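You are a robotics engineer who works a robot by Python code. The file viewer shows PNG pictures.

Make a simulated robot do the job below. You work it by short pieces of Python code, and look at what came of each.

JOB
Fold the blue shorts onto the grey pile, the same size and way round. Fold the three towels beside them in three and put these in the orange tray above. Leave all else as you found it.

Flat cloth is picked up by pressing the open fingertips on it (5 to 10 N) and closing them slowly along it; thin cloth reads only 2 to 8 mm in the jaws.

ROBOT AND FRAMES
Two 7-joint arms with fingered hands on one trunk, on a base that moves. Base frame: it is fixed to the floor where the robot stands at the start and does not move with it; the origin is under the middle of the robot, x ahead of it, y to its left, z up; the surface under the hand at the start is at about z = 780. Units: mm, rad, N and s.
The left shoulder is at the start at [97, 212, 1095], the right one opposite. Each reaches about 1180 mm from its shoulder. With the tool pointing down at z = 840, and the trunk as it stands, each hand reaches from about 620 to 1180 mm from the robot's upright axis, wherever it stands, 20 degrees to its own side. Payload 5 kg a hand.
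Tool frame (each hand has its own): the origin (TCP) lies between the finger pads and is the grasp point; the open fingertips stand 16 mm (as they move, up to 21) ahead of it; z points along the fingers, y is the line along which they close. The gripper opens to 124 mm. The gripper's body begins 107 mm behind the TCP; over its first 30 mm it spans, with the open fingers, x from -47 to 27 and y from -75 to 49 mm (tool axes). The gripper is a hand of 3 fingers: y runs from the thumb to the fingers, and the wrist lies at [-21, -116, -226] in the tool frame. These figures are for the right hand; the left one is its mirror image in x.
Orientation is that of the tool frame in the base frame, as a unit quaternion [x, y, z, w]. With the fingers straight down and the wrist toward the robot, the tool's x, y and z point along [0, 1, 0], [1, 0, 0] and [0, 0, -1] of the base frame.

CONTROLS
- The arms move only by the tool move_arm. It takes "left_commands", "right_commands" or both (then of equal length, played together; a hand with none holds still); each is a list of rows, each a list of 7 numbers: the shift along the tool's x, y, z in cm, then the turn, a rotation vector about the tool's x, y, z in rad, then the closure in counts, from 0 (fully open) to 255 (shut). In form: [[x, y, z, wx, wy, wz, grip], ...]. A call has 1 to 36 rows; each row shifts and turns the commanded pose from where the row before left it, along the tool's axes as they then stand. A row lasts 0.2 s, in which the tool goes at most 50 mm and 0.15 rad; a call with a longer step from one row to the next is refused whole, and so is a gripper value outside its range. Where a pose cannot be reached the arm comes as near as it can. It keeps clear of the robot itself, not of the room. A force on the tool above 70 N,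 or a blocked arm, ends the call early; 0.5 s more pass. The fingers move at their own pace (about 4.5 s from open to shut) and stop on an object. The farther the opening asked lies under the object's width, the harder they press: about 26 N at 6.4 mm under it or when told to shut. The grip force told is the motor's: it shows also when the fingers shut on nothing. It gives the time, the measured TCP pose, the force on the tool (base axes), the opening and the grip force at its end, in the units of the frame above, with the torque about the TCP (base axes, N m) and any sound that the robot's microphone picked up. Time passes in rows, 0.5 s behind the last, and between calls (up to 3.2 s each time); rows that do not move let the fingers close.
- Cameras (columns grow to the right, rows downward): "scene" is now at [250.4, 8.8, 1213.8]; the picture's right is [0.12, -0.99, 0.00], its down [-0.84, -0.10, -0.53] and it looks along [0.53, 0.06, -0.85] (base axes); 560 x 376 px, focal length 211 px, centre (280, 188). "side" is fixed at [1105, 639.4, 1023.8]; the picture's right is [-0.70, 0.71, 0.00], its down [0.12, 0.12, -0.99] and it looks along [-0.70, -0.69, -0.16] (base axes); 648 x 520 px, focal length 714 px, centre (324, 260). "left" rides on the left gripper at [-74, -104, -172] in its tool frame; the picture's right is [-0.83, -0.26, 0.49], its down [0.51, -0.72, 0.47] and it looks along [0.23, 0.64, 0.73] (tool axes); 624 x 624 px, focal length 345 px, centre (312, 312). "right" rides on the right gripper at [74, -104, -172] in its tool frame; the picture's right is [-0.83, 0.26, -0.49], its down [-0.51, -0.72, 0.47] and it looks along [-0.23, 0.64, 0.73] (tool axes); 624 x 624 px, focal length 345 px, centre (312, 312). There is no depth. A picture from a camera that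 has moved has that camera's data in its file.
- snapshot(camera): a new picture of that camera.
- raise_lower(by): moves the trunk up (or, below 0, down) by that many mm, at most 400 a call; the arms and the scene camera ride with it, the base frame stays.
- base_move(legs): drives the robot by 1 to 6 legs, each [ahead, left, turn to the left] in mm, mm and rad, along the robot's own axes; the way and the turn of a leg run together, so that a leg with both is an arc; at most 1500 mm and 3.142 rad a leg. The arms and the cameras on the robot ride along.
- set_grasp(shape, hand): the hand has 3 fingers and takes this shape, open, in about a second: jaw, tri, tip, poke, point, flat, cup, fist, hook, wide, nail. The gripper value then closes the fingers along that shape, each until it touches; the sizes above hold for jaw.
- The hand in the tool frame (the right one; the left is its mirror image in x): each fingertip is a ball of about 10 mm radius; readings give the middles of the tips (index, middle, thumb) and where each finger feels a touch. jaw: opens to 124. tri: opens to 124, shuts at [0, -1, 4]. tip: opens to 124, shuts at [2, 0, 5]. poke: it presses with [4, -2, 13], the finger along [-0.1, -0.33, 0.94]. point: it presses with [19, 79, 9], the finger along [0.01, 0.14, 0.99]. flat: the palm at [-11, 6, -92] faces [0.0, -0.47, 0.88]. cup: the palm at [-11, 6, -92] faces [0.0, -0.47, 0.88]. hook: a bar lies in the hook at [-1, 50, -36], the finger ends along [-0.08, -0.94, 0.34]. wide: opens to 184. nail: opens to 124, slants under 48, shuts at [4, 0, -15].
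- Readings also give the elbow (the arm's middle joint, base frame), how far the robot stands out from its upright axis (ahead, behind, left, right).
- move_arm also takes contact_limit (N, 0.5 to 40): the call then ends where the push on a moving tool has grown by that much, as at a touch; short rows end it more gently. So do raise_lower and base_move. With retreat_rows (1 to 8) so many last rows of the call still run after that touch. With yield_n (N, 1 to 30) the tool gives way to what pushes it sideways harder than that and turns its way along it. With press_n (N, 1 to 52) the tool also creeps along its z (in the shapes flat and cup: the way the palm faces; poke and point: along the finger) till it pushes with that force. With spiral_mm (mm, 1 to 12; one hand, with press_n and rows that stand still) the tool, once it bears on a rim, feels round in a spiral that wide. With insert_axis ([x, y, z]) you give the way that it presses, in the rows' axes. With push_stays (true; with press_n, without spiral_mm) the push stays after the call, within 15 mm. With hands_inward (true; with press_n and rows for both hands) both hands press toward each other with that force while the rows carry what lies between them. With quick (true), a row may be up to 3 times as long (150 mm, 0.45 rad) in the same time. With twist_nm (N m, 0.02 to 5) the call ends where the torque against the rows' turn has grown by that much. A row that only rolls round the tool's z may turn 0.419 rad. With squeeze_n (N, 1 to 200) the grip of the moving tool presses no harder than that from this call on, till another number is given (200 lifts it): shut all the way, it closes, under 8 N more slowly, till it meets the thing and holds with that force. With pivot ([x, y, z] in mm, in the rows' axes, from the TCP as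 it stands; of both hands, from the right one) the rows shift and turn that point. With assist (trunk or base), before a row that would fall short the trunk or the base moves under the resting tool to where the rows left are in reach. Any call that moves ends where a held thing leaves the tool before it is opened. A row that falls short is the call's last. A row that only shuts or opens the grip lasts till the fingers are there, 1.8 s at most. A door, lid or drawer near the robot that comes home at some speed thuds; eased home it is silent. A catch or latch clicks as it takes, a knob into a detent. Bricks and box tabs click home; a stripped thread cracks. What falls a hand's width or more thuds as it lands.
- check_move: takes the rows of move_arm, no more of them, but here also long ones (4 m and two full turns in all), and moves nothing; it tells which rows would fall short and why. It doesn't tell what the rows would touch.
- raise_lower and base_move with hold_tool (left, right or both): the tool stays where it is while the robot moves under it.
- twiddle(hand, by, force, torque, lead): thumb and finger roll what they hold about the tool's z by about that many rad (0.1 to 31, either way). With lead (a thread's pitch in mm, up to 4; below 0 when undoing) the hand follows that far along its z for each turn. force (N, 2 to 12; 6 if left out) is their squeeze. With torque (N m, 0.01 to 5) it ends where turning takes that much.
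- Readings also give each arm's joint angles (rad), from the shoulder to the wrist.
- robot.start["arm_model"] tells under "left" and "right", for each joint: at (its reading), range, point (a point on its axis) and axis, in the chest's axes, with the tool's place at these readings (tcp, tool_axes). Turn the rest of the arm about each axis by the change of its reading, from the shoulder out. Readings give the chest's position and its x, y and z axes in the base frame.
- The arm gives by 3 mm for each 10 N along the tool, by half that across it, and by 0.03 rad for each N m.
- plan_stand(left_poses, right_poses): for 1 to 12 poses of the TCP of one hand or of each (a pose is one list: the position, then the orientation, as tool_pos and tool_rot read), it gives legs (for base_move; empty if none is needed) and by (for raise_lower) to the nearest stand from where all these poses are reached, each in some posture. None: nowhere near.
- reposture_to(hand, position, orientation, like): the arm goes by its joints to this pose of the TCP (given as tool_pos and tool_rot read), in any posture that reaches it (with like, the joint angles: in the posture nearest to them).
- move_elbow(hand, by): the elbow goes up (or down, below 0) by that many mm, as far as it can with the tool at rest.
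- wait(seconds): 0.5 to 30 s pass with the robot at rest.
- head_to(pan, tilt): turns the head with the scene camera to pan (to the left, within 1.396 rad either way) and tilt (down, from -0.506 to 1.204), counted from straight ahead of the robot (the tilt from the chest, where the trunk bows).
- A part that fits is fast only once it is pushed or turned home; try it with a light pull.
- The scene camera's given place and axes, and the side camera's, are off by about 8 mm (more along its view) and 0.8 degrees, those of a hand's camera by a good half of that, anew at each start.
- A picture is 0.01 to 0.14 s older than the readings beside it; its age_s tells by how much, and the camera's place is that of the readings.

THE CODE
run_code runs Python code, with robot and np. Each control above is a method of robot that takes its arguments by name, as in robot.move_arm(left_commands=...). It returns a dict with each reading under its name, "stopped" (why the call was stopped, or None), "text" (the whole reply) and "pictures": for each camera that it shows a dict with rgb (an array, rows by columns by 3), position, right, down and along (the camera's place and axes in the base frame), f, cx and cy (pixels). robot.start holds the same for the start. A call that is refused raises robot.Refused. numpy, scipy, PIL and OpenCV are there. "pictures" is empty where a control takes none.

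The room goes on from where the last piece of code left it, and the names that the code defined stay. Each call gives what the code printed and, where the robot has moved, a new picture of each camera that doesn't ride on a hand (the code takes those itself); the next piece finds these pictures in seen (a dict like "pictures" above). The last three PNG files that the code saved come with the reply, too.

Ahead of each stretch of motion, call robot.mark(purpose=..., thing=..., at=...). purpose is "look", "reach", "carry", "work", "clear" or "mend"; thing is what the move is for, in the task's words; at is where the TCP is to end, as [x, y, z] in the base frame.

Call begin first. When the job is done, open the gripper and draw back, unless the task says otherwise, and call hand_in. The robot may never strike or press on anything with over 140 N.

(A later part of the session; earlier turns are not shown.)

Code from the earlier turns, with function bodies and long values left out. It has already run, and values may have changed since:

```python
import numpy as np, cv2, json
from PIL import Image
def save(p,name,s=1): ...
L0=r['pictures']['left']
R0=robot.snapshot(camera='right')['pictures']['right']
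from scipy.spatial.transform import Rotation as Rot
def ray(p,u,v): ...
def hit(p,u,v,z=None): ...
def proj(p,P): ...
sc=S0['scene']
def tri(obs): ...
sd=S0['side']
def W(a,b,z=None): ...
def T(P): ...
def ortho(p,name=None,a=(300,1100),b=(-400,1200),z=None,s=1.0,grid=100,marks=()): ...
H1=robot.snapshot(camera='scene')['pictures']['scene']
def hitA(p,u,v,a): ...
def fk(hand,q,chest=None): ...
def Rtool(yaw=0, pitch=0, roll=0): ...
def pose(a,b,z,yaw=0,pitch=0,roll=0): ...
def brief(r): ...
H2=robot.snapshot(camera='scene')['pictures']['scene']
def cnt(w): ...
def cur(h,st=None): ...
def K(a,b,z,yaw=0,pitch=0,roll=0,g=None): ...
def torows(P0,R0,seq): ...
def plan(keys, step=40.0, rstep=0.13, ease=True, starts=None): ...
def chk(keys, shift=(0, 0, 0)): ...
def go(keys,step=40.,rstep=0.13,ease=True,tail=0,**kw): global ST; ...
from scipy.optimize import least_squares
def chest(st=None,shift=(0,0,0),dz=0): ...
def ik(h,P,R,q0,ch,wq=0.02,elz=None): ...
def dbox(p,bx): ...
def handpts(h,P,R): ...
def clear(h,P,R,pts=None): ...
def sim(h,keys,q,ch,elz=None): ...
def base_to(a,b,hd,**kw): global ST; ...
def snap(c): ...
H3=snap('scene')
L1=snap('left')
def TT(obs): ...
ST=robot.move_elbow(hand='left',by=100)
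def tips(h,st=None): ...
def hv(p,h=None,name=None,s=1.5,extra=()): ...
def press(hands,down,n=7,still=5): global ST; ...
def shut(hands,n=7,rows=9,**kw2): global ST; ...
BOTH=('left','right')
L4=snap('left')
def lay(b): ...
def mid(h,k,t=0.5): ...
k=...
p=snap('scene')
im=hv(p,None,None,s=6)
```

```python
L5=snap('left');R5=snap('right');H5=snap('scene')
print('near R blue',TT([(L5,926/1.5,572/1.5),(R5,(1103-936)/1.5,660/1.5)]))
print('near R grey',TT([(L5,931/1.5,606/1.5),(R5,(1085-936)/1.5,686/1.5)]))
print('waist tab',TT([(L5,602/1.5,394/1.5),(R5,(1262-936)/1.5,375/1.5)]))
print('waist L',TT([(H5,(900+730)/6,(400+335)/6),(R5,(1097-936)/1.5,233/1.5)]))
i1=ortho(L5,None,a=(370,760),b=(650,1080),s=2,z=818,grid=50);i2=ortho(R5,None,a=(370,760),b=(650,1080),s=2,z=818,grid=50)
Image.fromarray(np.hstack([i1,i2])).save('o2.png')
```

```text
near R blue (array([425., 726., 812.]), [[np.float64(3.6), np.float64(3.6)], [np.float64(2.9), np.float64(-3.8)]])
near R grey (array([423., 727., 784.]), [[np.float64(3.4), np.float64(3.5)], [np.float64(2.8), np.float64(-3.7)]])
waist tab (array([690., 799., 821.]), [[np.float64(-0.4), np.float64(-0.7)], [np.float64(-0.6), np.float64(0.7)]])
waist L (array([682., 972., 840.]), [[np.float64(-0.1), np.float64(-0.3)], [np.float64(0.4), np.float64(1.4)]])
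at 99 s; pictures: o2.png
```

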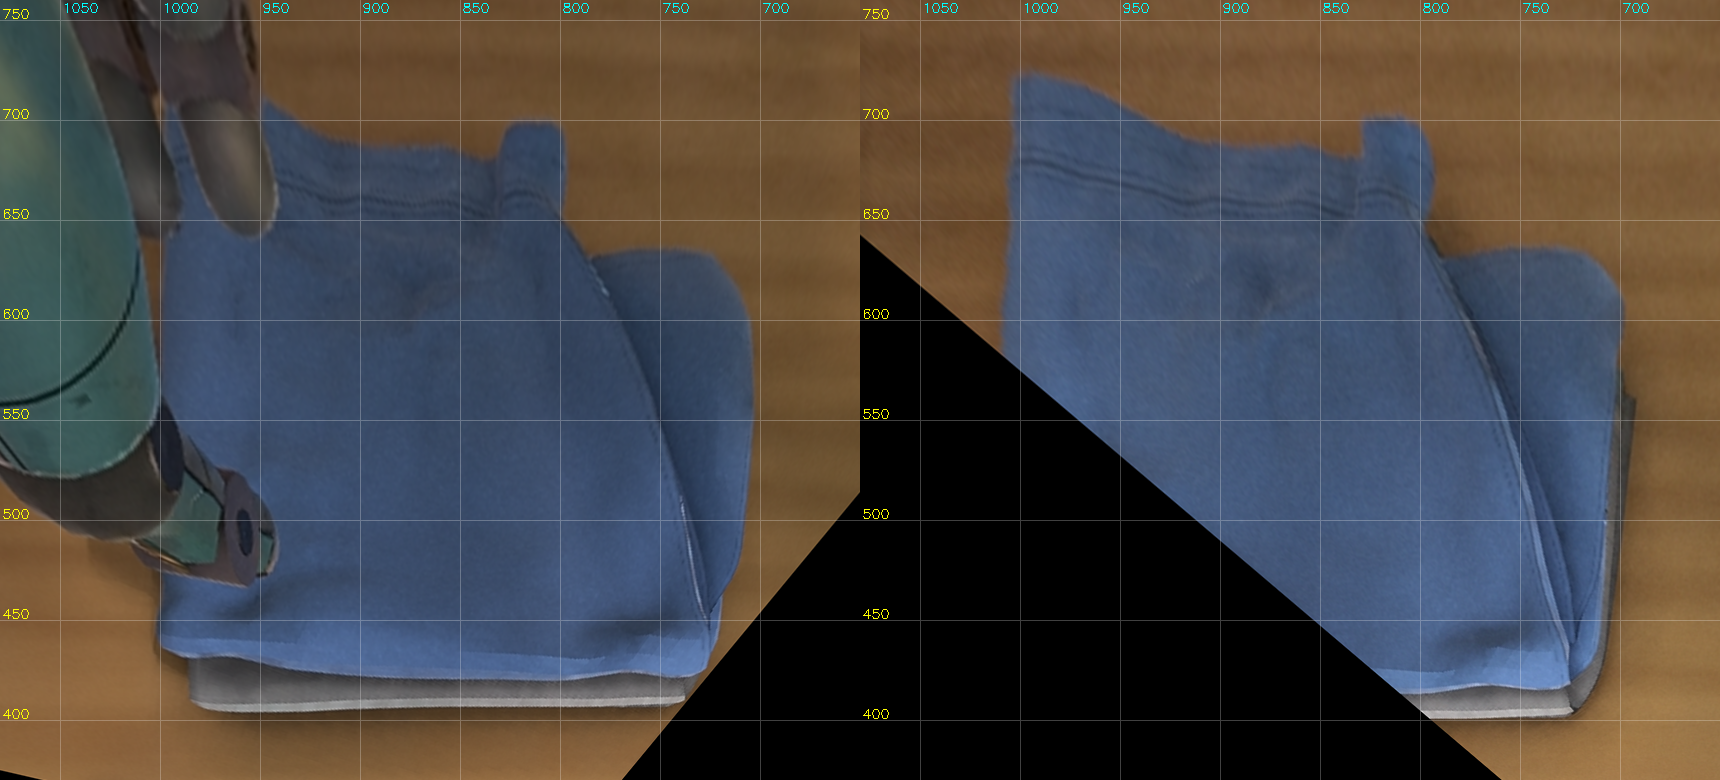

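```python
robot.mark(purpose="reach",thing="red towel",at=list(W(500,-20,1000)))
brief(base_to(-60,0,0))
k={'left':[K(560,200,930,-30,0)],'right':[K(500,-120,920,0,0)]}
print(chk(k)); sim('right',k['right'],ST['right_joint angles'],chest())
```

```text
stopped None t 101.5
left T [611.9 474.4 960.5] F [0.2, -0.3, -0.1] w 54.0 ff 0.1 elbow [  52.  699. 1228.] q [0.534, 1.515, -0.297, 1.923, 1.564, -0.494, -0.145]
right T [517.2 231.8 950.8] F [-0.6, -0.2, 0.0] w 54.0 ff 0.0 elbow [245. -76. 865.] q [0.942, -0.204, -1.037, 1.925, -0.611, -2.009, 0.958]
robot [-61.  15.] -0.7 chest [ -11.   10. 1270.] [-454.0, 109.0] [0.8276, -0.3646, -0.4268]
every row is in reach
left fingertips at the last pose, as now bent (base frame): [[609.0, -70.0, 925.0], [628.0, -56.0, 925.0], [571.0, -6.0, 926.0]]
right fingertips at the last pose, as now bent (base frame): [[450.0, -313.0, 915.0], [440.0, -336.0, 915.0], [376.0, -291.0, 916.0]]
right [ 500. -120.  920.] err 0.0 0.0 q [ 0.69  0.31 -0.35  2.4   0.15 -1.91  0.49] elbow [ 151. -339.  825.] clear shelf,table (160, -15)
at 101 s; pictures: scene, side
```

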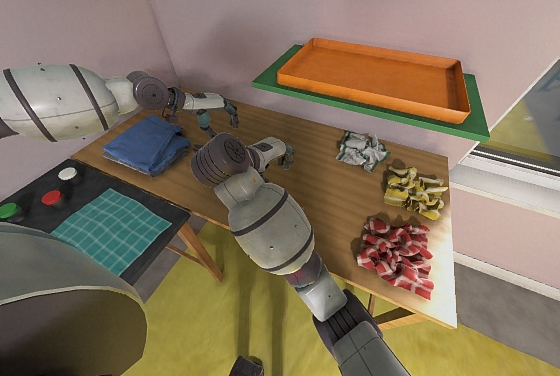

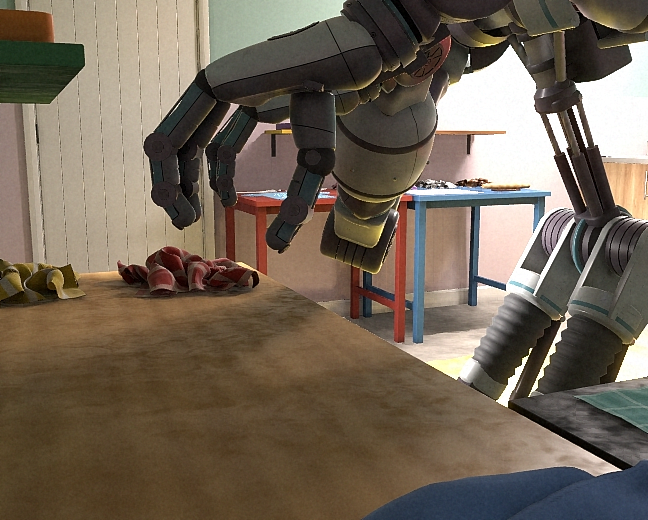

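```python
ST=robot.raise_lower(by=100)
ST=robot.head_to(pan=-0.1,tilt=0.95); brief(ST)
H6=snap('scene'); save(H6,'h.png',3)
ortho(H6,'o1.png',a=(370,1050),b=(-330,200),s=2,z=795,grid=50);
```

```text
stopped None t 104.7
left T [ 611.6  474.7 1059.4] F [-0.1, -0.1, -0.4] w 54.0 ff 0.0 elbow [  38.  673. 1229.] q [0.45, 1.253, -0.307, 1.792, 1.436, -0.74, -0.206]
right T [ 517.1  232.  1050. ] F [-0.7, -0.3, 0.0] w 54.0 ff 0.0 elbow [ 97.  10. 966.] q [0.442, -0.407, -0.775, 1.826, -0.864, -1.686, 0.698]
robot [-61.  15.] -0.7 chest [ -67.   12. 1374.] [-554.0, 9.0] [0.9038, -0.3985, -0.1561]
at 105 s; pictures: scene, side, h.png, o1.png
```

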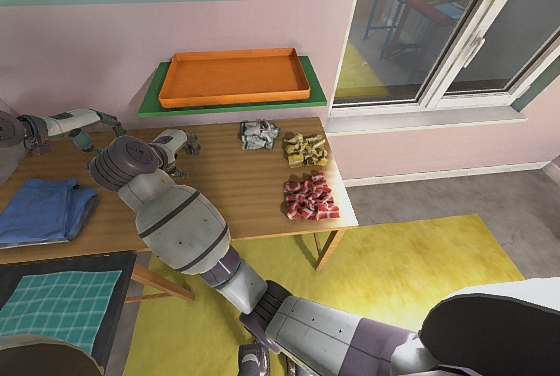

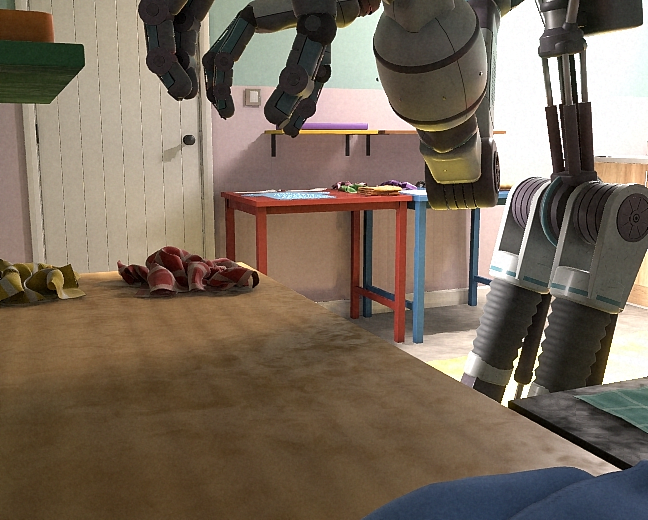

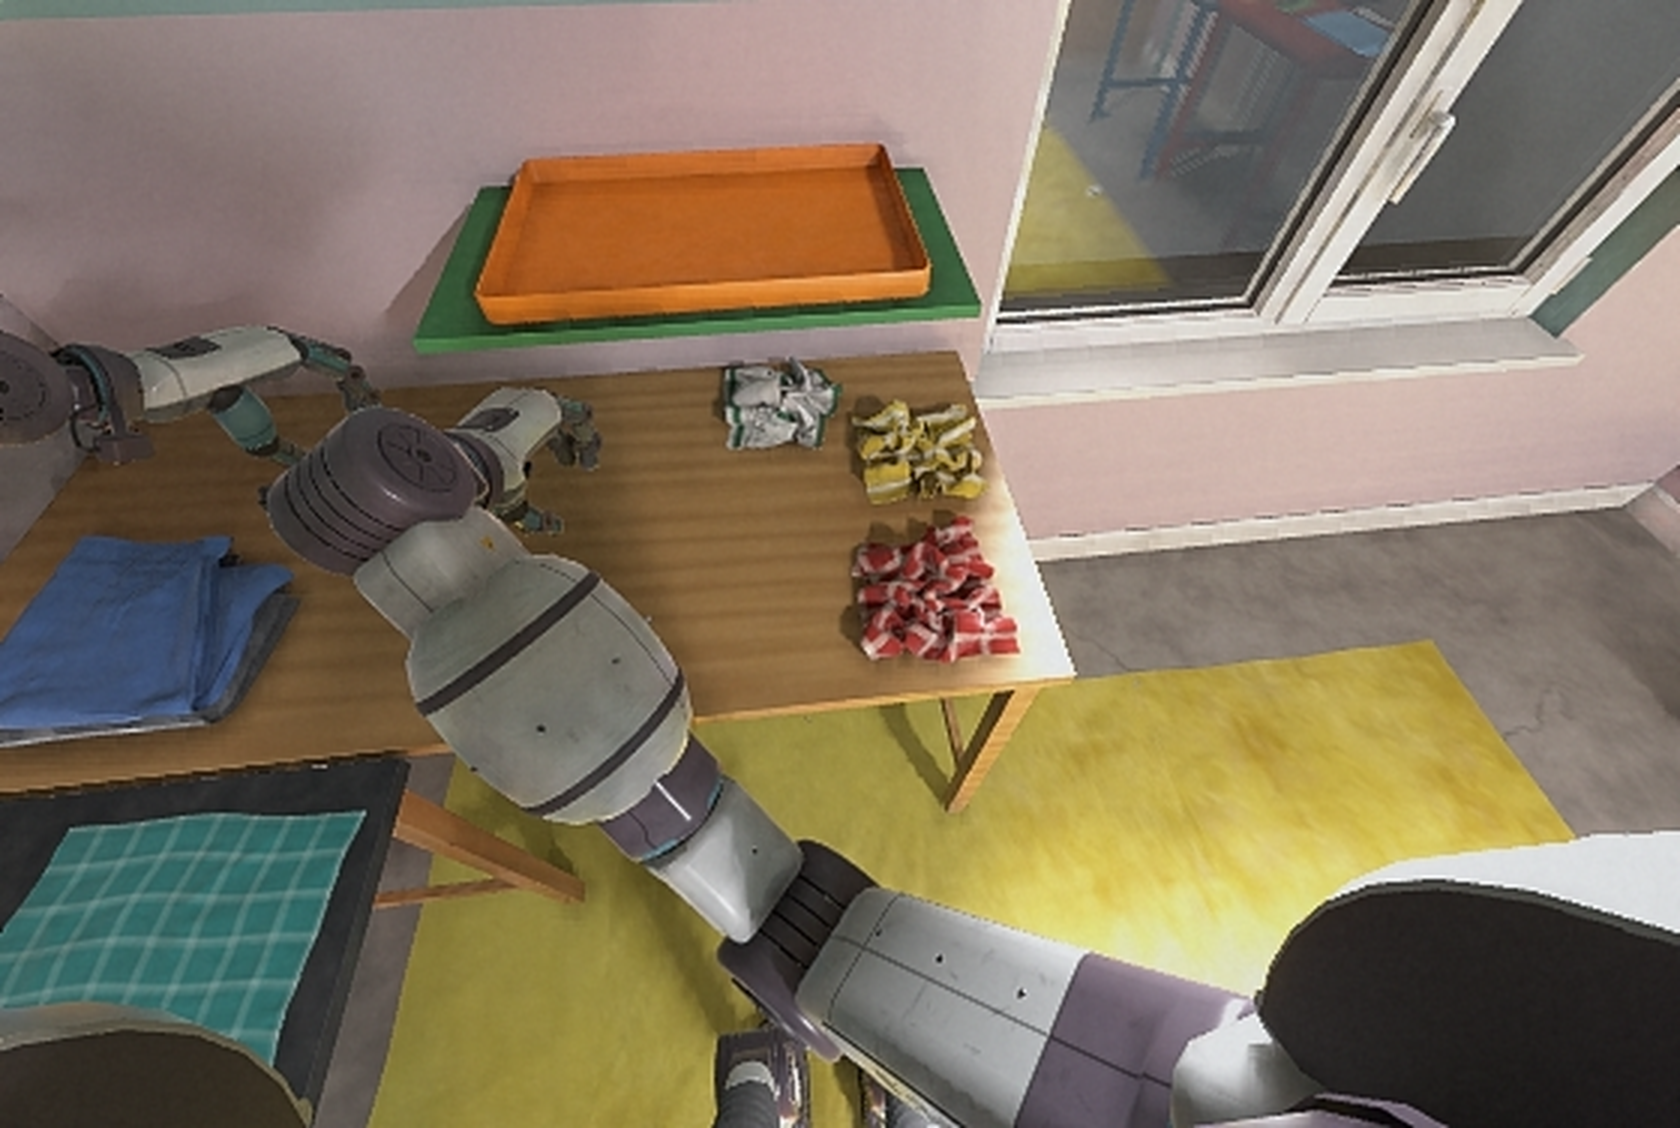

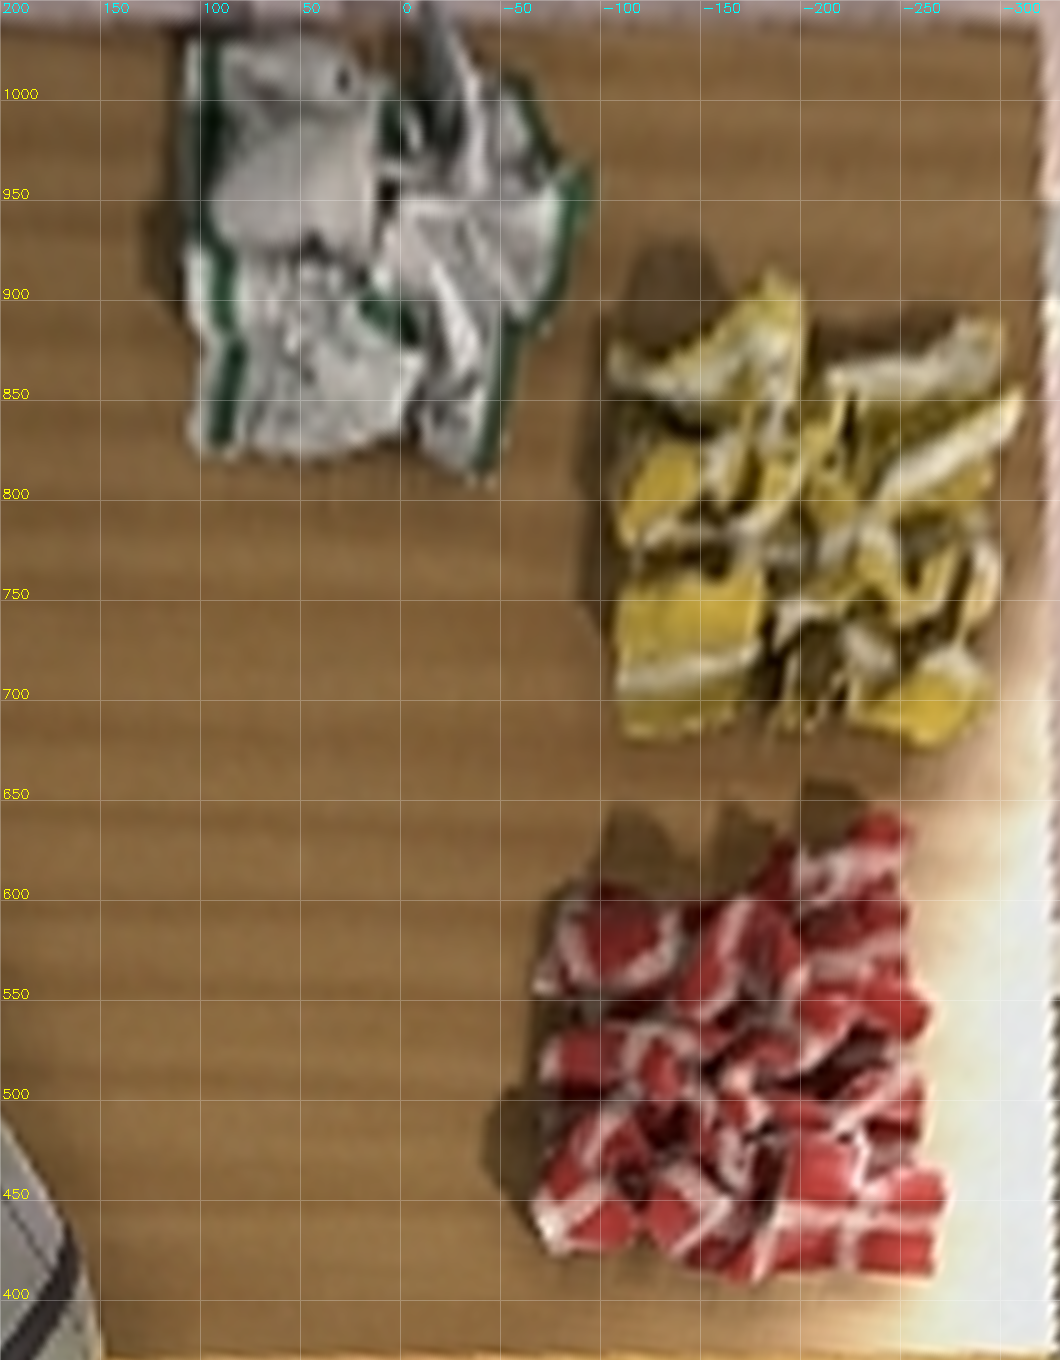

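```python
k={'left':[K(500,150,1000,-25,5),K(430,-45,920,-20,0)],'right':[K(470,-80,1000,0,5),K(420,-285,920,10,0)]}
print(chk(k)); sim('right',k['right'],ST['right_joint angles'],chest()); sim('left',k['left'],ST['left_joint angles'],chest())
robot.mark(purpose="reach",thing="red towel, two near corners",at=list(W(425,-255,795)))
go(k); brief(ST)
La=snap('left');Ra=snap('right')
hv(La,None,'l.png',s=2); hv(Ra,None,'r.png',s=2)
i1=ortho(La,None,a=(370,680),b=(-320,-20),s=3,z=795,grid=50);i2=ortho(Ra,None,a=(370,680),b=(-320,-20),s=3,z=795,grid=50)
Image.fromarray(np.hstack([i1,i2])).save('o2.png')
```

```text
every row is in reach
left fingertips at the last pose, as now bent (base frame): [[400.0, -243.0, 918.0], [416.0, -225.0, 918.0], [351.0, -185.0, 918.0]]
right fingertips at the last pose, as now bent (base frame): [[310.0, -425.0, 915.0], [304.0, -450.0, 915.0], [234.0, -416.0, 916.0]]
right [ 470.  -80. 1000.] err 0.0 0.0 q [ 0.28  0.03 -0.29  2.34 -0.14 -1.73  0.23] elbow [  41. -206.  900.] clear shelf,table (168, 60)
right [ 420. -285.  920.] err 0.0 0.0 q [ 0.05  0.26  0.18  2.3   0.43 -1.57 -0.1 ] elbow [ -66. -331.  910.] clear shelf,table (240, 70)
left [ 500.  150. 1000.] err 0.0 0.0 q [ 0.55  0.77 -0.55  2.26  0.62 -1.34  0.47] elbow [ 121.  543. 1054.] clear shelf,table (141, 214)
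left [430. -45. 920.] err 0.0 0.0 q [ 0.54  0.38 -0.88  2.2   0.17 -1.59  0.68] elbow [147. 373. 958.] clear shelf,table (227, 118)
stopped None t 108.5
left T [431.  -45.6 922.8] F [0.1, 0.0, -0.3] w 54.0 ff 0.1 elbow [169. 389. 974.] q [0.6, 0.417, -0.941, 2.197, 0.201, -1.585, 0.752]
right T [ 417.2 -284.1  920.8] F [0.3, 0.0, -0.4] w 54.0 ff 0.1 elbow [ -68. -517. 1011.] q [0.016, 0.728, -0.059, 2.306, 0.557, -1.335, 0.344]
robot [-61.  15.] -0.7 chest [ -67.   11. 1374.] [-554.0, 9.0] [0.9036, -0.3983, -0.1575]
at 109 s; pictures: scene, side, l.png, r.png, o2.png
```

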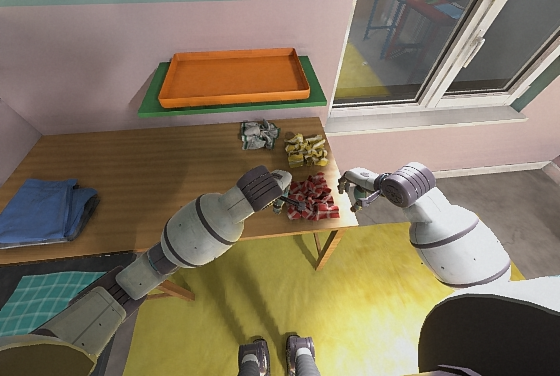

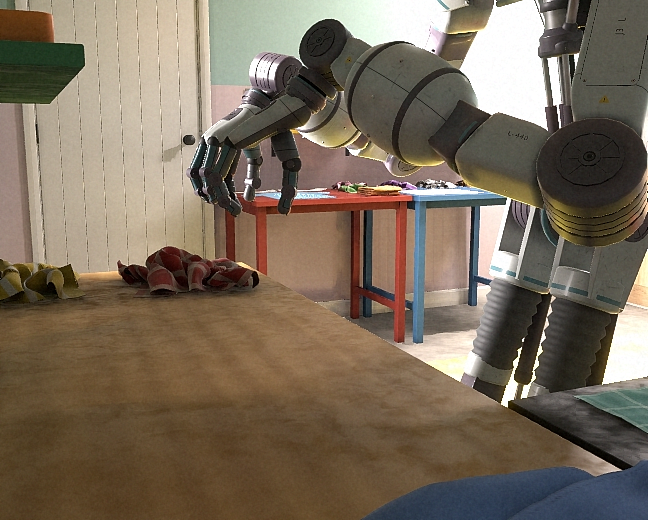

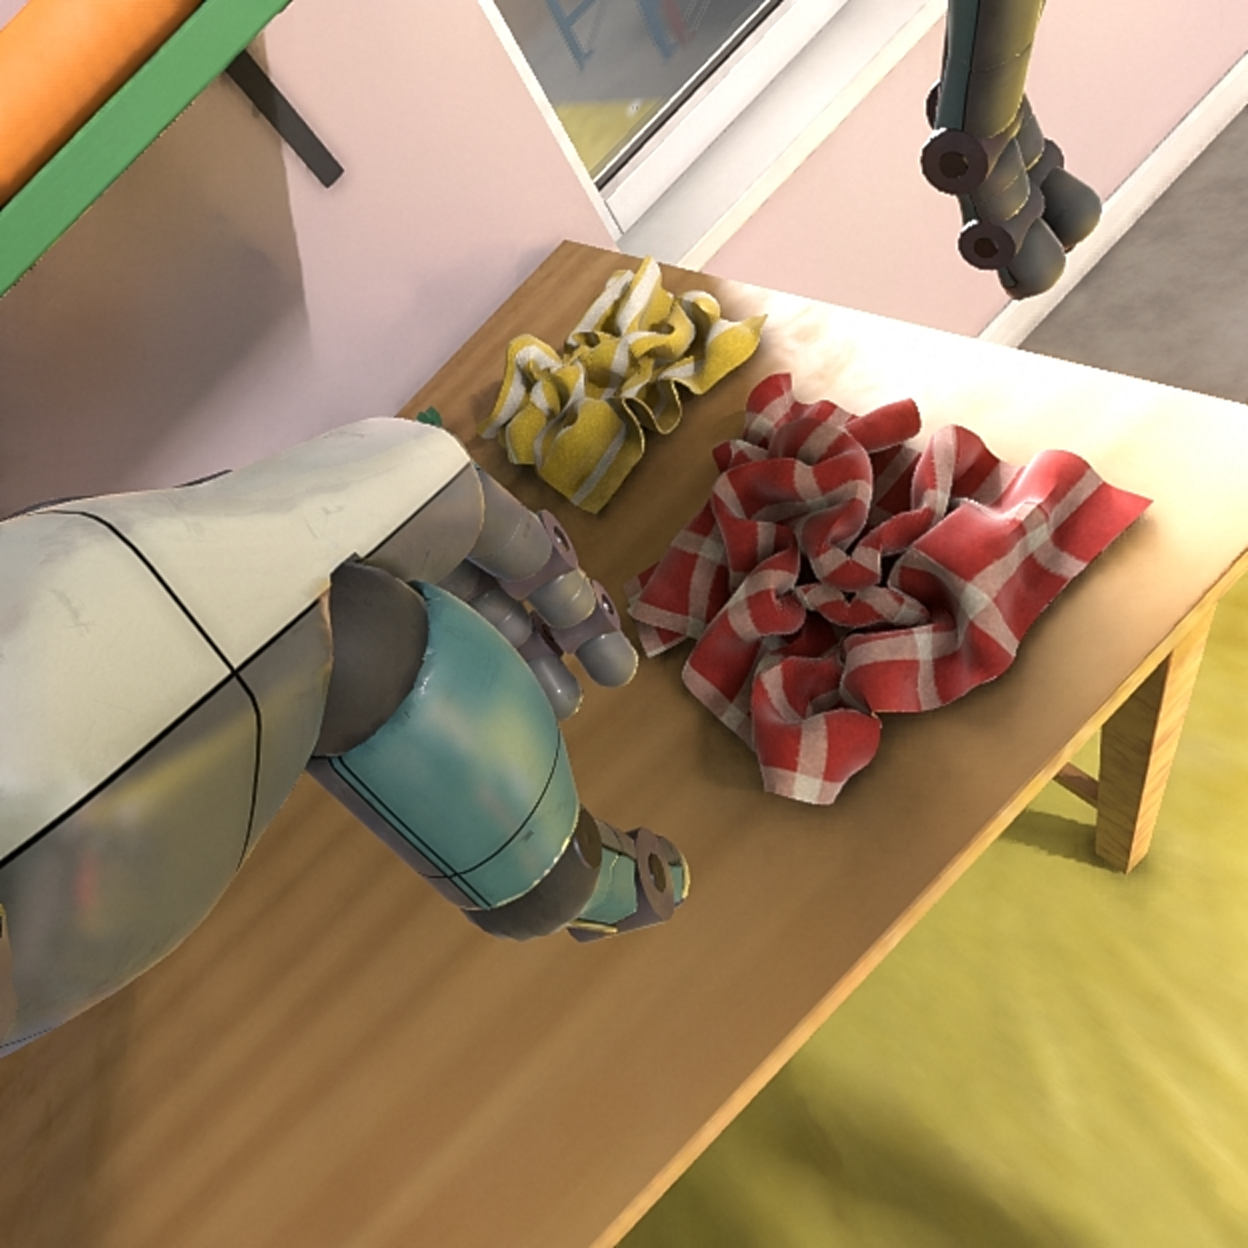

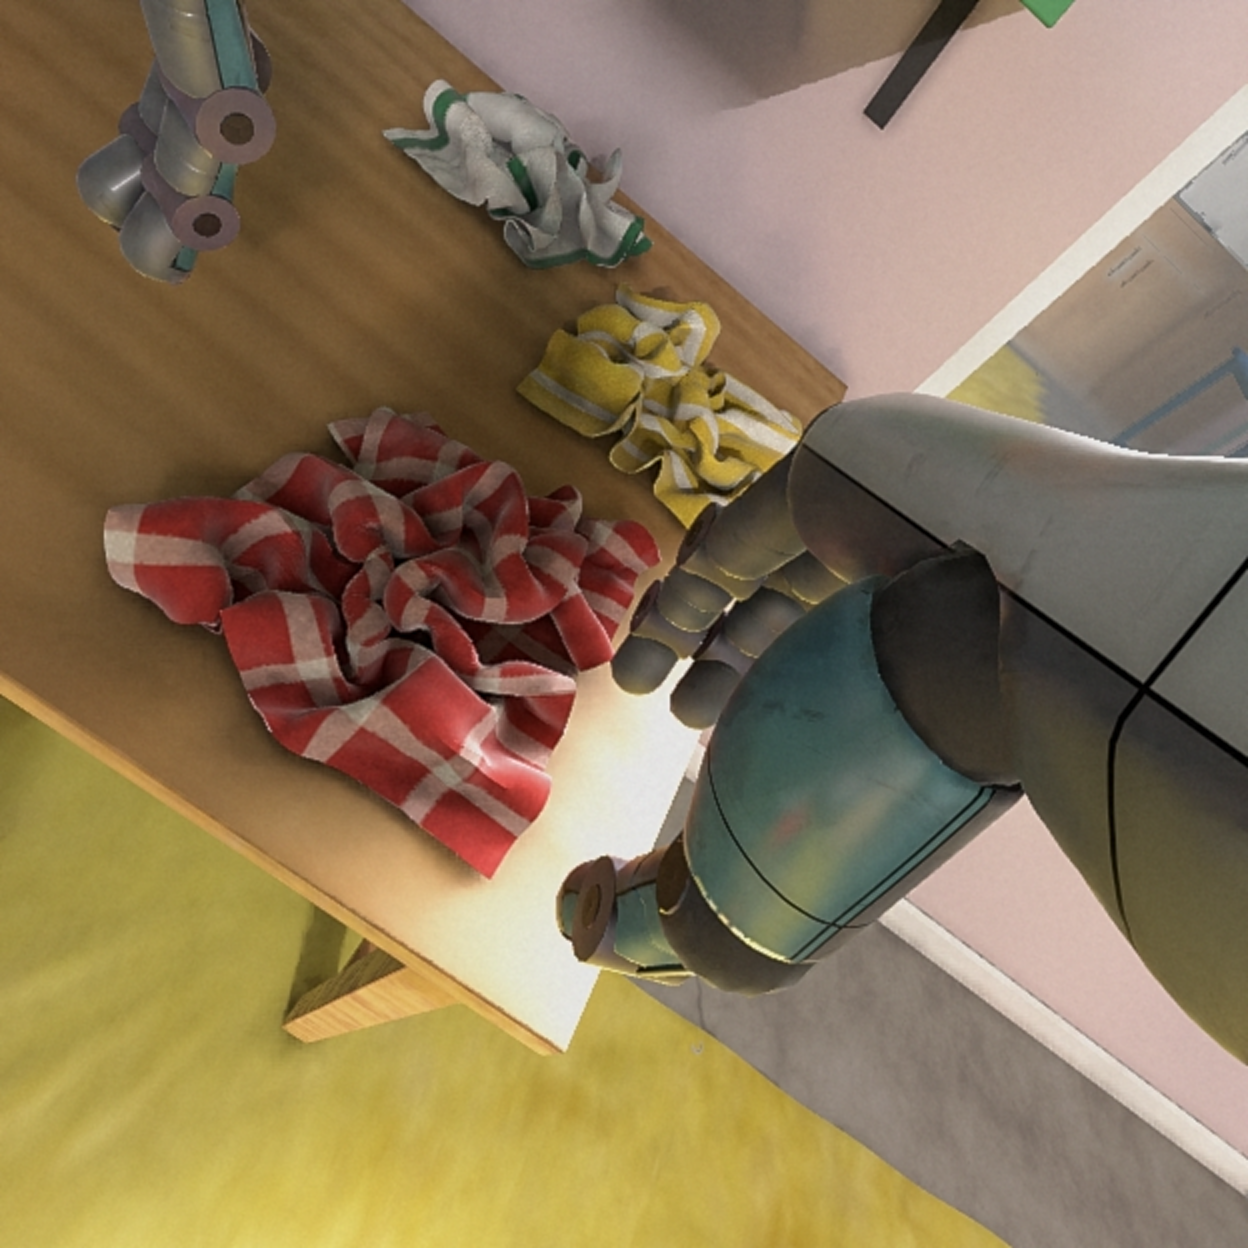

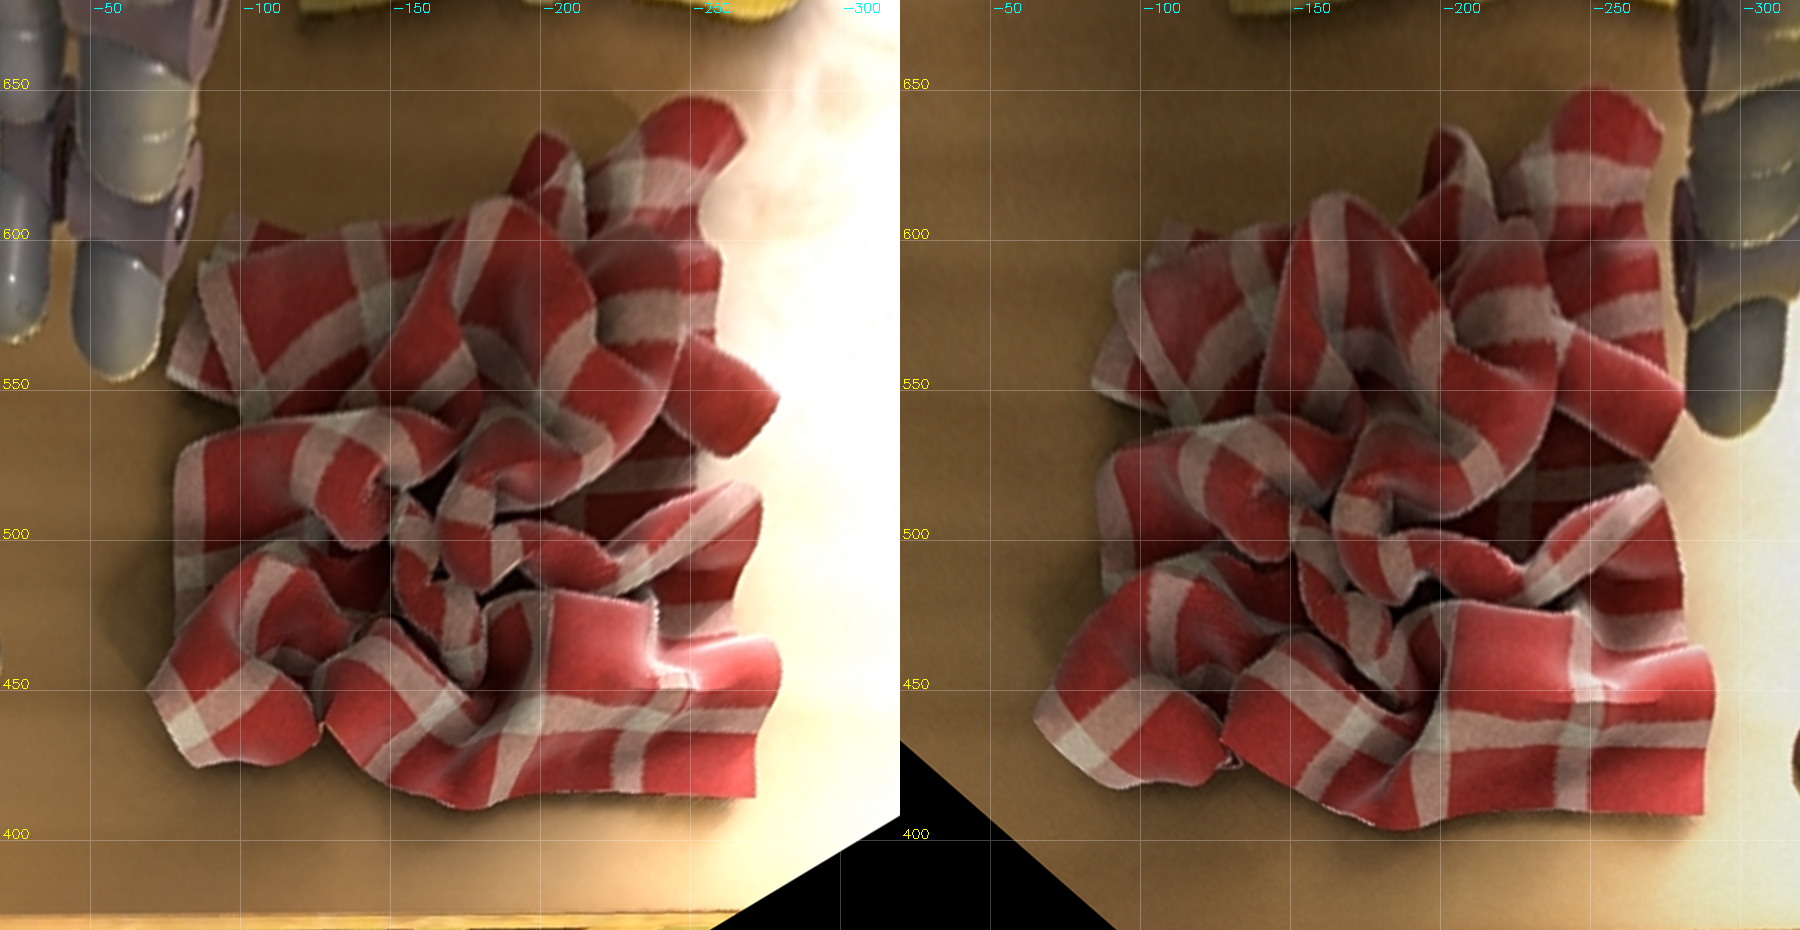

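```python
Sa=snap('side')
def crop(p,u0,v0,u1,v1,s,pts=()):
    im=cv2.resize(p['rgb'][v0:v1,u0:u1],None,fx=s,fy=s,interpolation=cv2.INTER_CUBIC); im=np.ascontiguousarray(im)
    for u in range((u0//10+1)*10,u1,10):
        cv2.line(im,(int((u-u0+.5)*s),0),(int((u-u0+.5)*s),6),(255,255,0),1)
        if u%20==0: cv2.putText(im,str(u),(int((u-u0)*s)-8,18),0,0.4,(255,255,0),1)
    for v in range((v0//10+1)*10,v1,10):
        cv2.line(im,(0,int((v-v0+.5)*s)),(6,int((v-v0+.5)*s)),(0,255,255),1)
        if v%20==0: cv2.putText(im,str(v),(8,int((v-v0)*s)+6),0,0.4,(0,255,255),1)
    for t in pts:
        uv,w=proj(p,t); cv2.circle(im,(int((uv[0]-u0+.5)*s),int((uv[1]-v0+.5)*s)),4,(0,255,0),1)
    return im
Image.fromarray(crop(Sa,105,225,275,310,9)).save('s1.png')
print('NR corner',TT([(La,1154/2,500/2),(Ra,489/2,878/2)]))
print('lobe front pt',TT([(La,832/2,804/2),(Ra,116/2,586/2)]))
print('lobe left pt',TT([(La,764/2,790/2),(Ra,106/2,510/2)]))
print('notch',TT([(La,877/2,713/2),(Ra,221/2,612/2)]))
print('stripe x',TT([(La,812/2,790/2),(Ra,120/2,545/2)]))
print('FL corner',TT([(La,625/2,586/2),(Ra,425/2,411/2)]))
Image.fromarray(np.hstack([crop(La,330,290,470,420,6),crop(Ra,35,220,175,350,6)])).save('c.png')
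```

```text
NR corner (array([ 424., -295.,  759.]), [[np.float64(2.5), np.float64(1.5)], [np.float64(1.6), np.float64(-2.2)]])
lobe front pt (array([426., -85., 778.]), [[np.float64(3.2), np.float64(3.0)], [np.float64(3.4), np.float64(-3.2)]])
lobe left pt (array([440., -69., 806.]), [[np.float64(4.4), np.float64(4.0)], [np.float64(4.6), np.float64(-4.5)]])
notch (array([ 434., -128.,  796.]), [[np.float64(1.6), np.float64(1.4)], [np.float64(1.6), np.float64(-1.5)]])
stripe x (array([429., -83., 802.]), [[np.float64(1.5), np.float64(1.5)], [np.float64(1.7), np.float64(-1.5)]])
FL corner (array([632., -98., 770.]), [[np.float64(0.1), np.float64(0.1)], [np.float64(0.1), np.float64(-0.1)]])
at 109 s; pictures: s1.png, c.png
```

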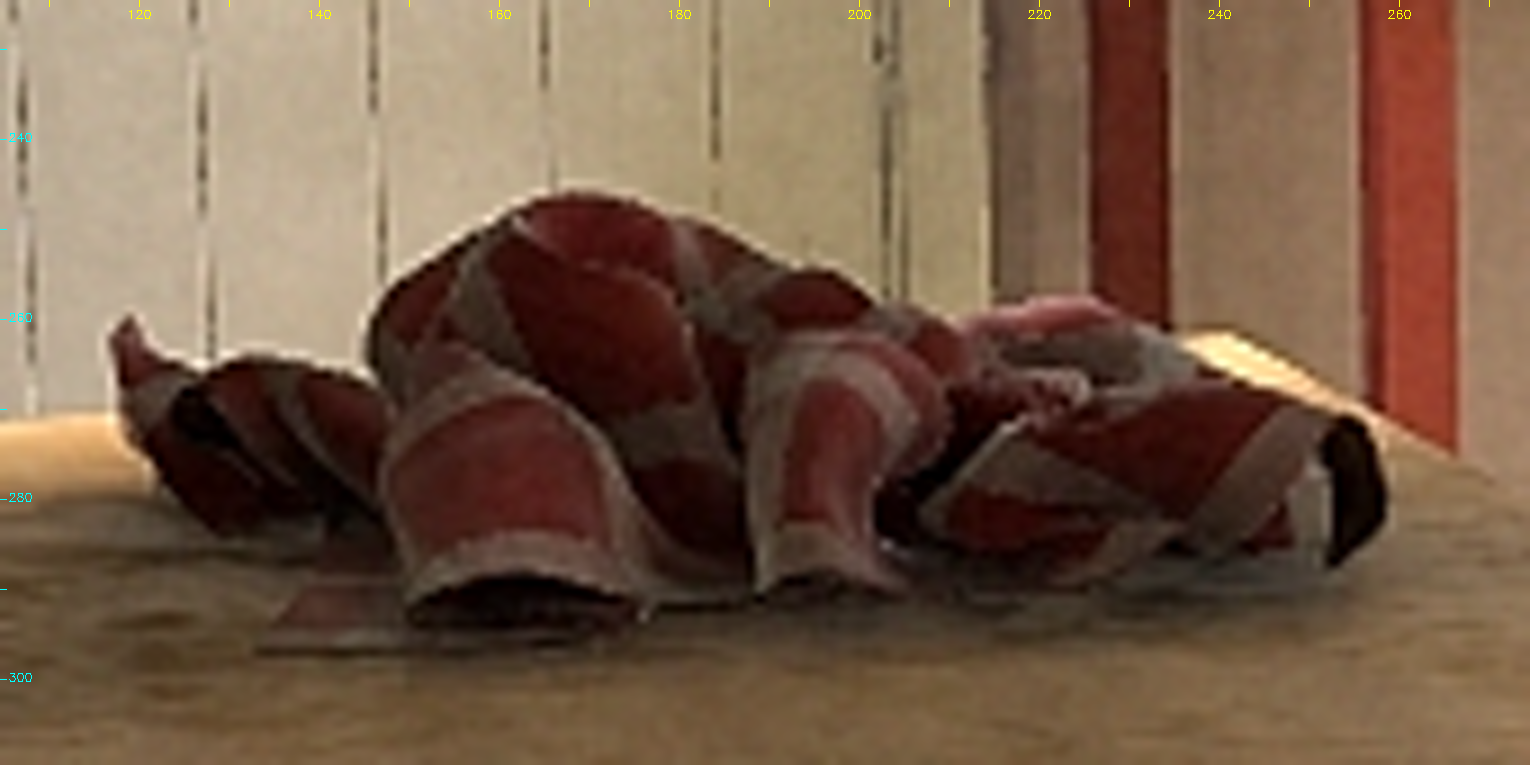

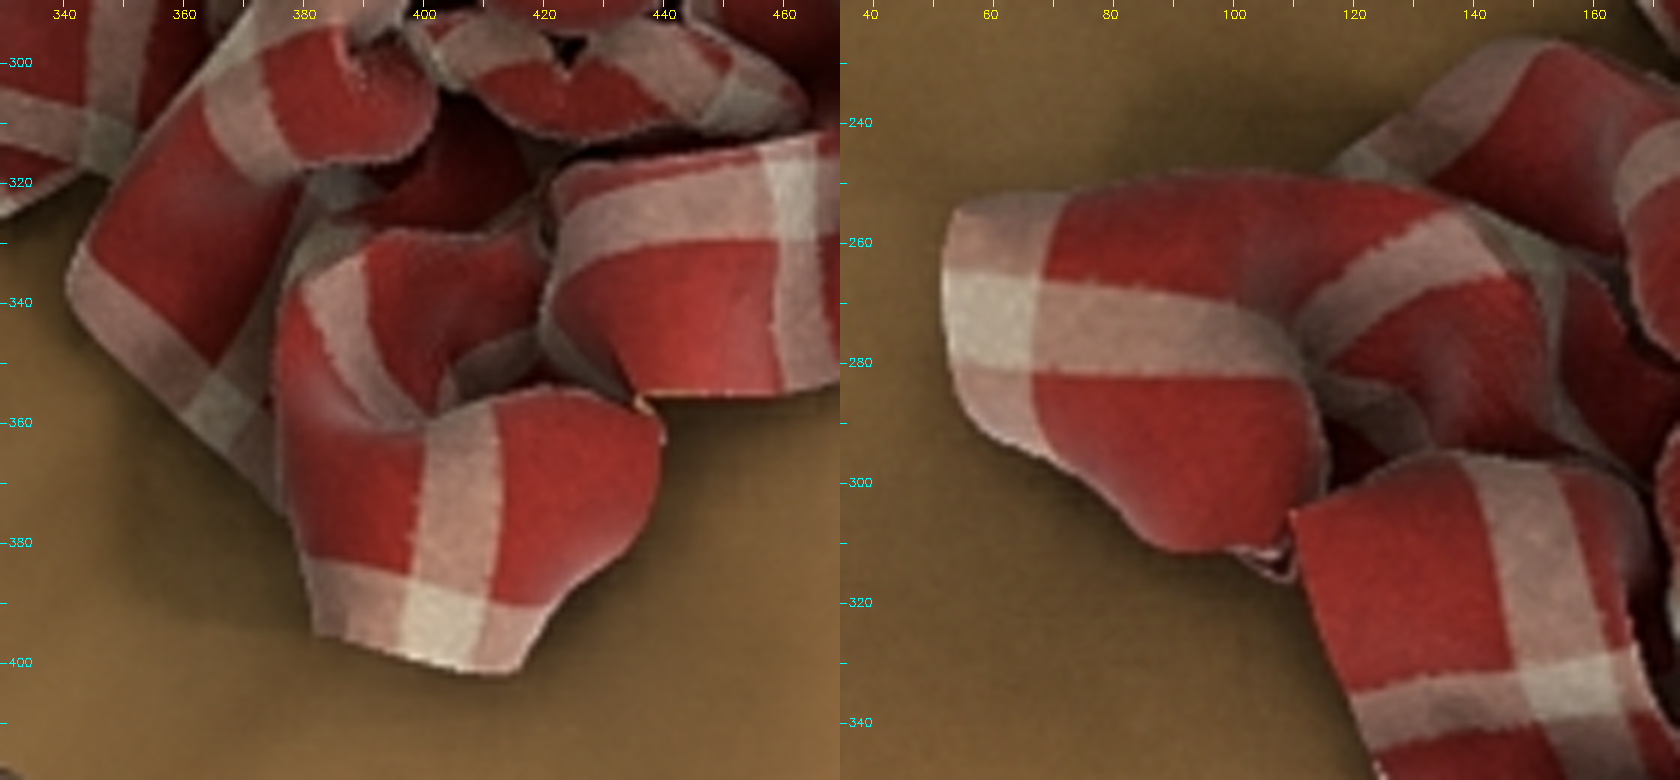

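```python
STa=ST
PIC=dict(sc=(sc,'H'),H1=(H1,'H'),H2=(H2,'H'),H3=(H3,'H'),H6=(H6,'H'),L0=(L0,'L'),L1=(L1,'L'),L4=(L4,'L'),La=(La,'L'),R0=(R0,'R'),Ra=(Ra,'R'),sd=(sd,'S'),L5=(L5,'L'),R5=(R5,'R'))
SC=dict(sc=3,H1=3,H2=3,H3=3,H6=3,L0=1.5,L1=1.5,L4=1.5,La=2,R0=1.5,Ra=2,sd=1,L5=1.5,R5=1.5)
OBS=[ # (z prior or None, obs)
 (782,dict(La=(597,514),Ra=(517,388),sc=(1341,556))),
 (782,dict(La=(1154,500),Ra=(489,878),sc=(1578,1016),H3=(1505,1118),H6=(1019,653))),
 (780,dict(Ra=(566,1051),H6=(1074,676))),
 (780,dict(La=(565,240),Ra=(847,388),H6=(957,350))),
 (None,dict(Ra=(383,133),H3=(1106,555),H6=(728,448),L4=(775,346),R0=(476,493),sc=(1131,360))),
 (None,dict(L4=(233,778),L1=(268,716),H3=(583,450),sc=(515,221))),
 (None,dict(L4=(113,843),L1=(122,797),H3=(484,417))),
 (None,dict(L4=(305,820),L1=(366,755),H3=(606,502),sc=(533,277))),
 (None,dict(H3=(823,429),L1=(472,400),L0=(606,190),R0=(176,79),sc=(803,211),H2=(1003,409))),
 (784,dict(L1=(685,331),L0=(822,152),R0=(261,270))),
 (784,dict(L1=(893,545),L0=(916,343),sc=(815,425),H3=(855,630),H2=(965,591))),
 (783,dict(sc=(433,425),L0=(487,640),sd=(591,477),H3=(541,650),H2=(704,521))),
 (783,dict(sc=(737,582),sd=(370,351),H3=(813,785),H2=(886,703))),
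 (783,dict(sc=(1070,753),sd=(292,295),H3=(1101,921),H2=(1108,920))),
 (None,dict(H3=(857,335),L1=(507,46),sd=(84,66),H1=(453,665),H6=(416,353),H2=(1056,309))),
 (None,dict(H1=(1270,682),sd=(52,103),H6=(980,316),Ra=(1050,27))),
 (780,dict(sc=(540,70),H2=(830,246),L0=(273,291),R5=(238,174))),
 (None,dict(La=(812,790),Ra=(120,545))),(None,dict(La=(877,713),Ra=(221,612))),(782,dict(La=(625,586),Ra=(425,411))),
 (None,dict(L5=(926,572),R5=(167,660))),(None,dict(L5=(931,606),R5=(149,686),)),
]
tl,tr=tips('left',STa),tips('right',STa)
KNOWN=[('La',(610,658),tl[0],1.0),('La',(556,691),tl[1],1.5),('Ra',(642,663),tr[0],1.0),('Ra',(702,696),tr[1],1.5),('La',(1030,262),tr[0],5),('La',(1068,207),tr[1],5),('Ra',(160,243),tl[0],5),('Ra',(113,185),tl[1],5)]
def corr(p,x):
    M=np.array([p['right'],p['down'],p['along']]).T; M2=M@Rot.from_rotvec(x[3:]).as_matrix()
    q=dict(p); q['position']=np.array(p['position'])+M@x[:3]; q['right'],q['down'],q['along']=M2.T; return q
px=lambda n,uv:((uv[0]+.5)/SC[n]-.5,(uv[1]+.5)/SC[n]-.5)
X0=np.array([tri([(PIC[n][0],*px(n,uv)) for n,uv in o.items()])[0] for z,o in OBS])
names=list(PIC); cams='HLRS'
def res(v):
    C={c:v[6*i:6*i+6]*[1,1,1,.001,.001,.001] for i,c in enumerate(cams)}; D=v[24:24+6*len(names)].reshape(-1,6); X=v[24+6*len(names):].reshape(-1,3)
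    PP={n:corr(PIC[n][0],C[PIC[n][1]]+D[i]*[1,1,1,.001,.001,.001]) for i,n in enumerate(names)}; e=[]
    for i,c in enumerate(cams): e+=list(v[6*i:6*i+3]/(7 if c in 'HS' else 4))+list(v[6*i+3:6*i+6]/(11 if c in 'HS' else 7))
    for i,n in enumerate(names): e+=list(D[i]/({'H':[1,1,1,1.5,1.5,1.5],'S':[.1]*6}.get(PIC[n][1],[2,2,2,3,3,3])))
    for (z,o),x in zip(OBS,X):
        if z: e.append((x[2]-z)/1.5)
        for n,uv in o.items(): e+=list((proj(PP[n],x)[0]-px(n,uv))/0.7)
    for n,uv,P,s in KNOWN:
        q=corr(PIC[n][0],C[PIC[n][1]]); e+=list((proj(q,P)[0]-px(n,uv))/s)
    return np.array(e)
s=least_squares(res,np.r_[np.zeros(24+6*len(names)),X0.ravel()],loss='soft_l1')
CAL={c:s.x[6*i:6*i+6]*[1,1,1,.001,.001,.001] for i,c in enumerate(cams)}
print({c:s.x[6*i:6*i+6].round(1) for i,c in enumerate(cams)}, s.cost)
for x in s.x[24+6*len(names):].reshape(-1,3): print(T(x).round(0),end=' ')
print(); print(res(s.x)[-16:].round(1))
CK=dict(scene='H',left='L',right='R',side='S')
def snap(c): return corr(robot.snapshot(camera=c)['pictures'][c],CAL[CK[c]])
for n in ('La','Ra','H6'):
    q=corr(PIC[n][0],CAL[PIC[n][1]]); print(n,T(hit(q,*px(n,OBS[1][1][n]),782)).round(0))
```

```text
{'H': array([  0. ,  -3. , -16.6,  -3.7,   7.4,  -7.8]), 'L': array([-0.7,  2.8, -8.8,  5.3,  3.8, -4.8]), 'R': array([-2.3,  2.3,  2.5,  6.4, -0.3,  4.4]), 'S': array([ 7.8,  2.4, -1.7, -2.8, -5.5,  5.4])} 42.57340673494542
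[ 693. -123.  782.] [ 415. -285.  782.] [ 376. -351.  780.] [1062. -340.  780.] [839. 102. 781.] [682. 820. 799.] [674. 996. 808.] [613. 721. 800.] [879. 535. 800.] [822. 345. 785.] [592. 343. 783.] [406. 657. 783.] [411. 306. 779.] [410.  23. 788.] [ 716.  412. 1080.] [ 725. -244. 1082.] [1045. 1148.  779.] [427. -83. 806.] [ 430. -128.  804.] [621. -98. 781.] [419. 725. 821.] [416. 726. 795.] 
[ 0.2  0.5 -0.3  0.5  0.4 -0.3 -0.2  1.   0.5 -0.5  0.4  0.  -0.5 -0.4
  0.4 -0. ]
La [ 414. -285.  782.]
Ra [ 413. -287.  782.]
H6 [ 416. -282.  782.]
at 109 s; pictures: none, as the robot has not moved
```

```python
g=cnt(36)
k={'left':[K(436,-88,860,-10,0,g=g),K(436,-92,818,-10,0,g=g)],'right':[K(446,-264,860,0,0,g=g),K(448,-263,818,0,0,g=g)]}
print(chk(k))
go(k,step=25)
def pair(name='lr.png',box=None):
    a=hv(snap('left'));b=hv(snap('right'))
    if box: a=cv2.resize(a[330:830,236:736],(900,900),interpolation=cv2.INTER_CUBIC); b=cv2.resize(b[330:830,200:700],(900,900),interpolation=cv2.INTER_CUBIC)
    Image.fromarray(np.hstack([a,b])).save(name)
pair('a.png',1)
press(BOTH,19,n=7,still=4); brief(ST); pair('b.png',1)
```

```text
every row is in reach
left fingertips at the last pose, as now bent (base frame): [[391.0, -283.0, 813.0], [404.0, -263.0, 813.0], [333.0, -236.0, 814.0]]
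right fingertips at the last pose, as now bent (base frame): [[346.0, -425.0, 812.0], [336.0, -448.0, 812.0], [273.0, -403.0, 813.0]]
stopped None t 112.5
left T [435.8 -92.3 797.4] F [0.9, 0.0, 7.1] w 35.1 ff 0.1 elbow [128. 338. 938.] q [0.497, 0.309, -1.033, 1.948, -0.061, -1.44, 0.927]
right T [ 447.7 -262.7  795.3] F [-0.4, -0.7, 8.6] w 34.0 ff 0.0 elbow [ -76. -445.  959.] q [0.016, 0.552, -0.197, 2.089, 0.244, -1.192, 0.442]
robot [-61.  15.] -0.7 chest [ -68.   12. 1374.] [-554.0, 9.0] [0.9036, -0.3985, -0.1573]
at 113 s; pictures: scene, side, a.png, b.png
```

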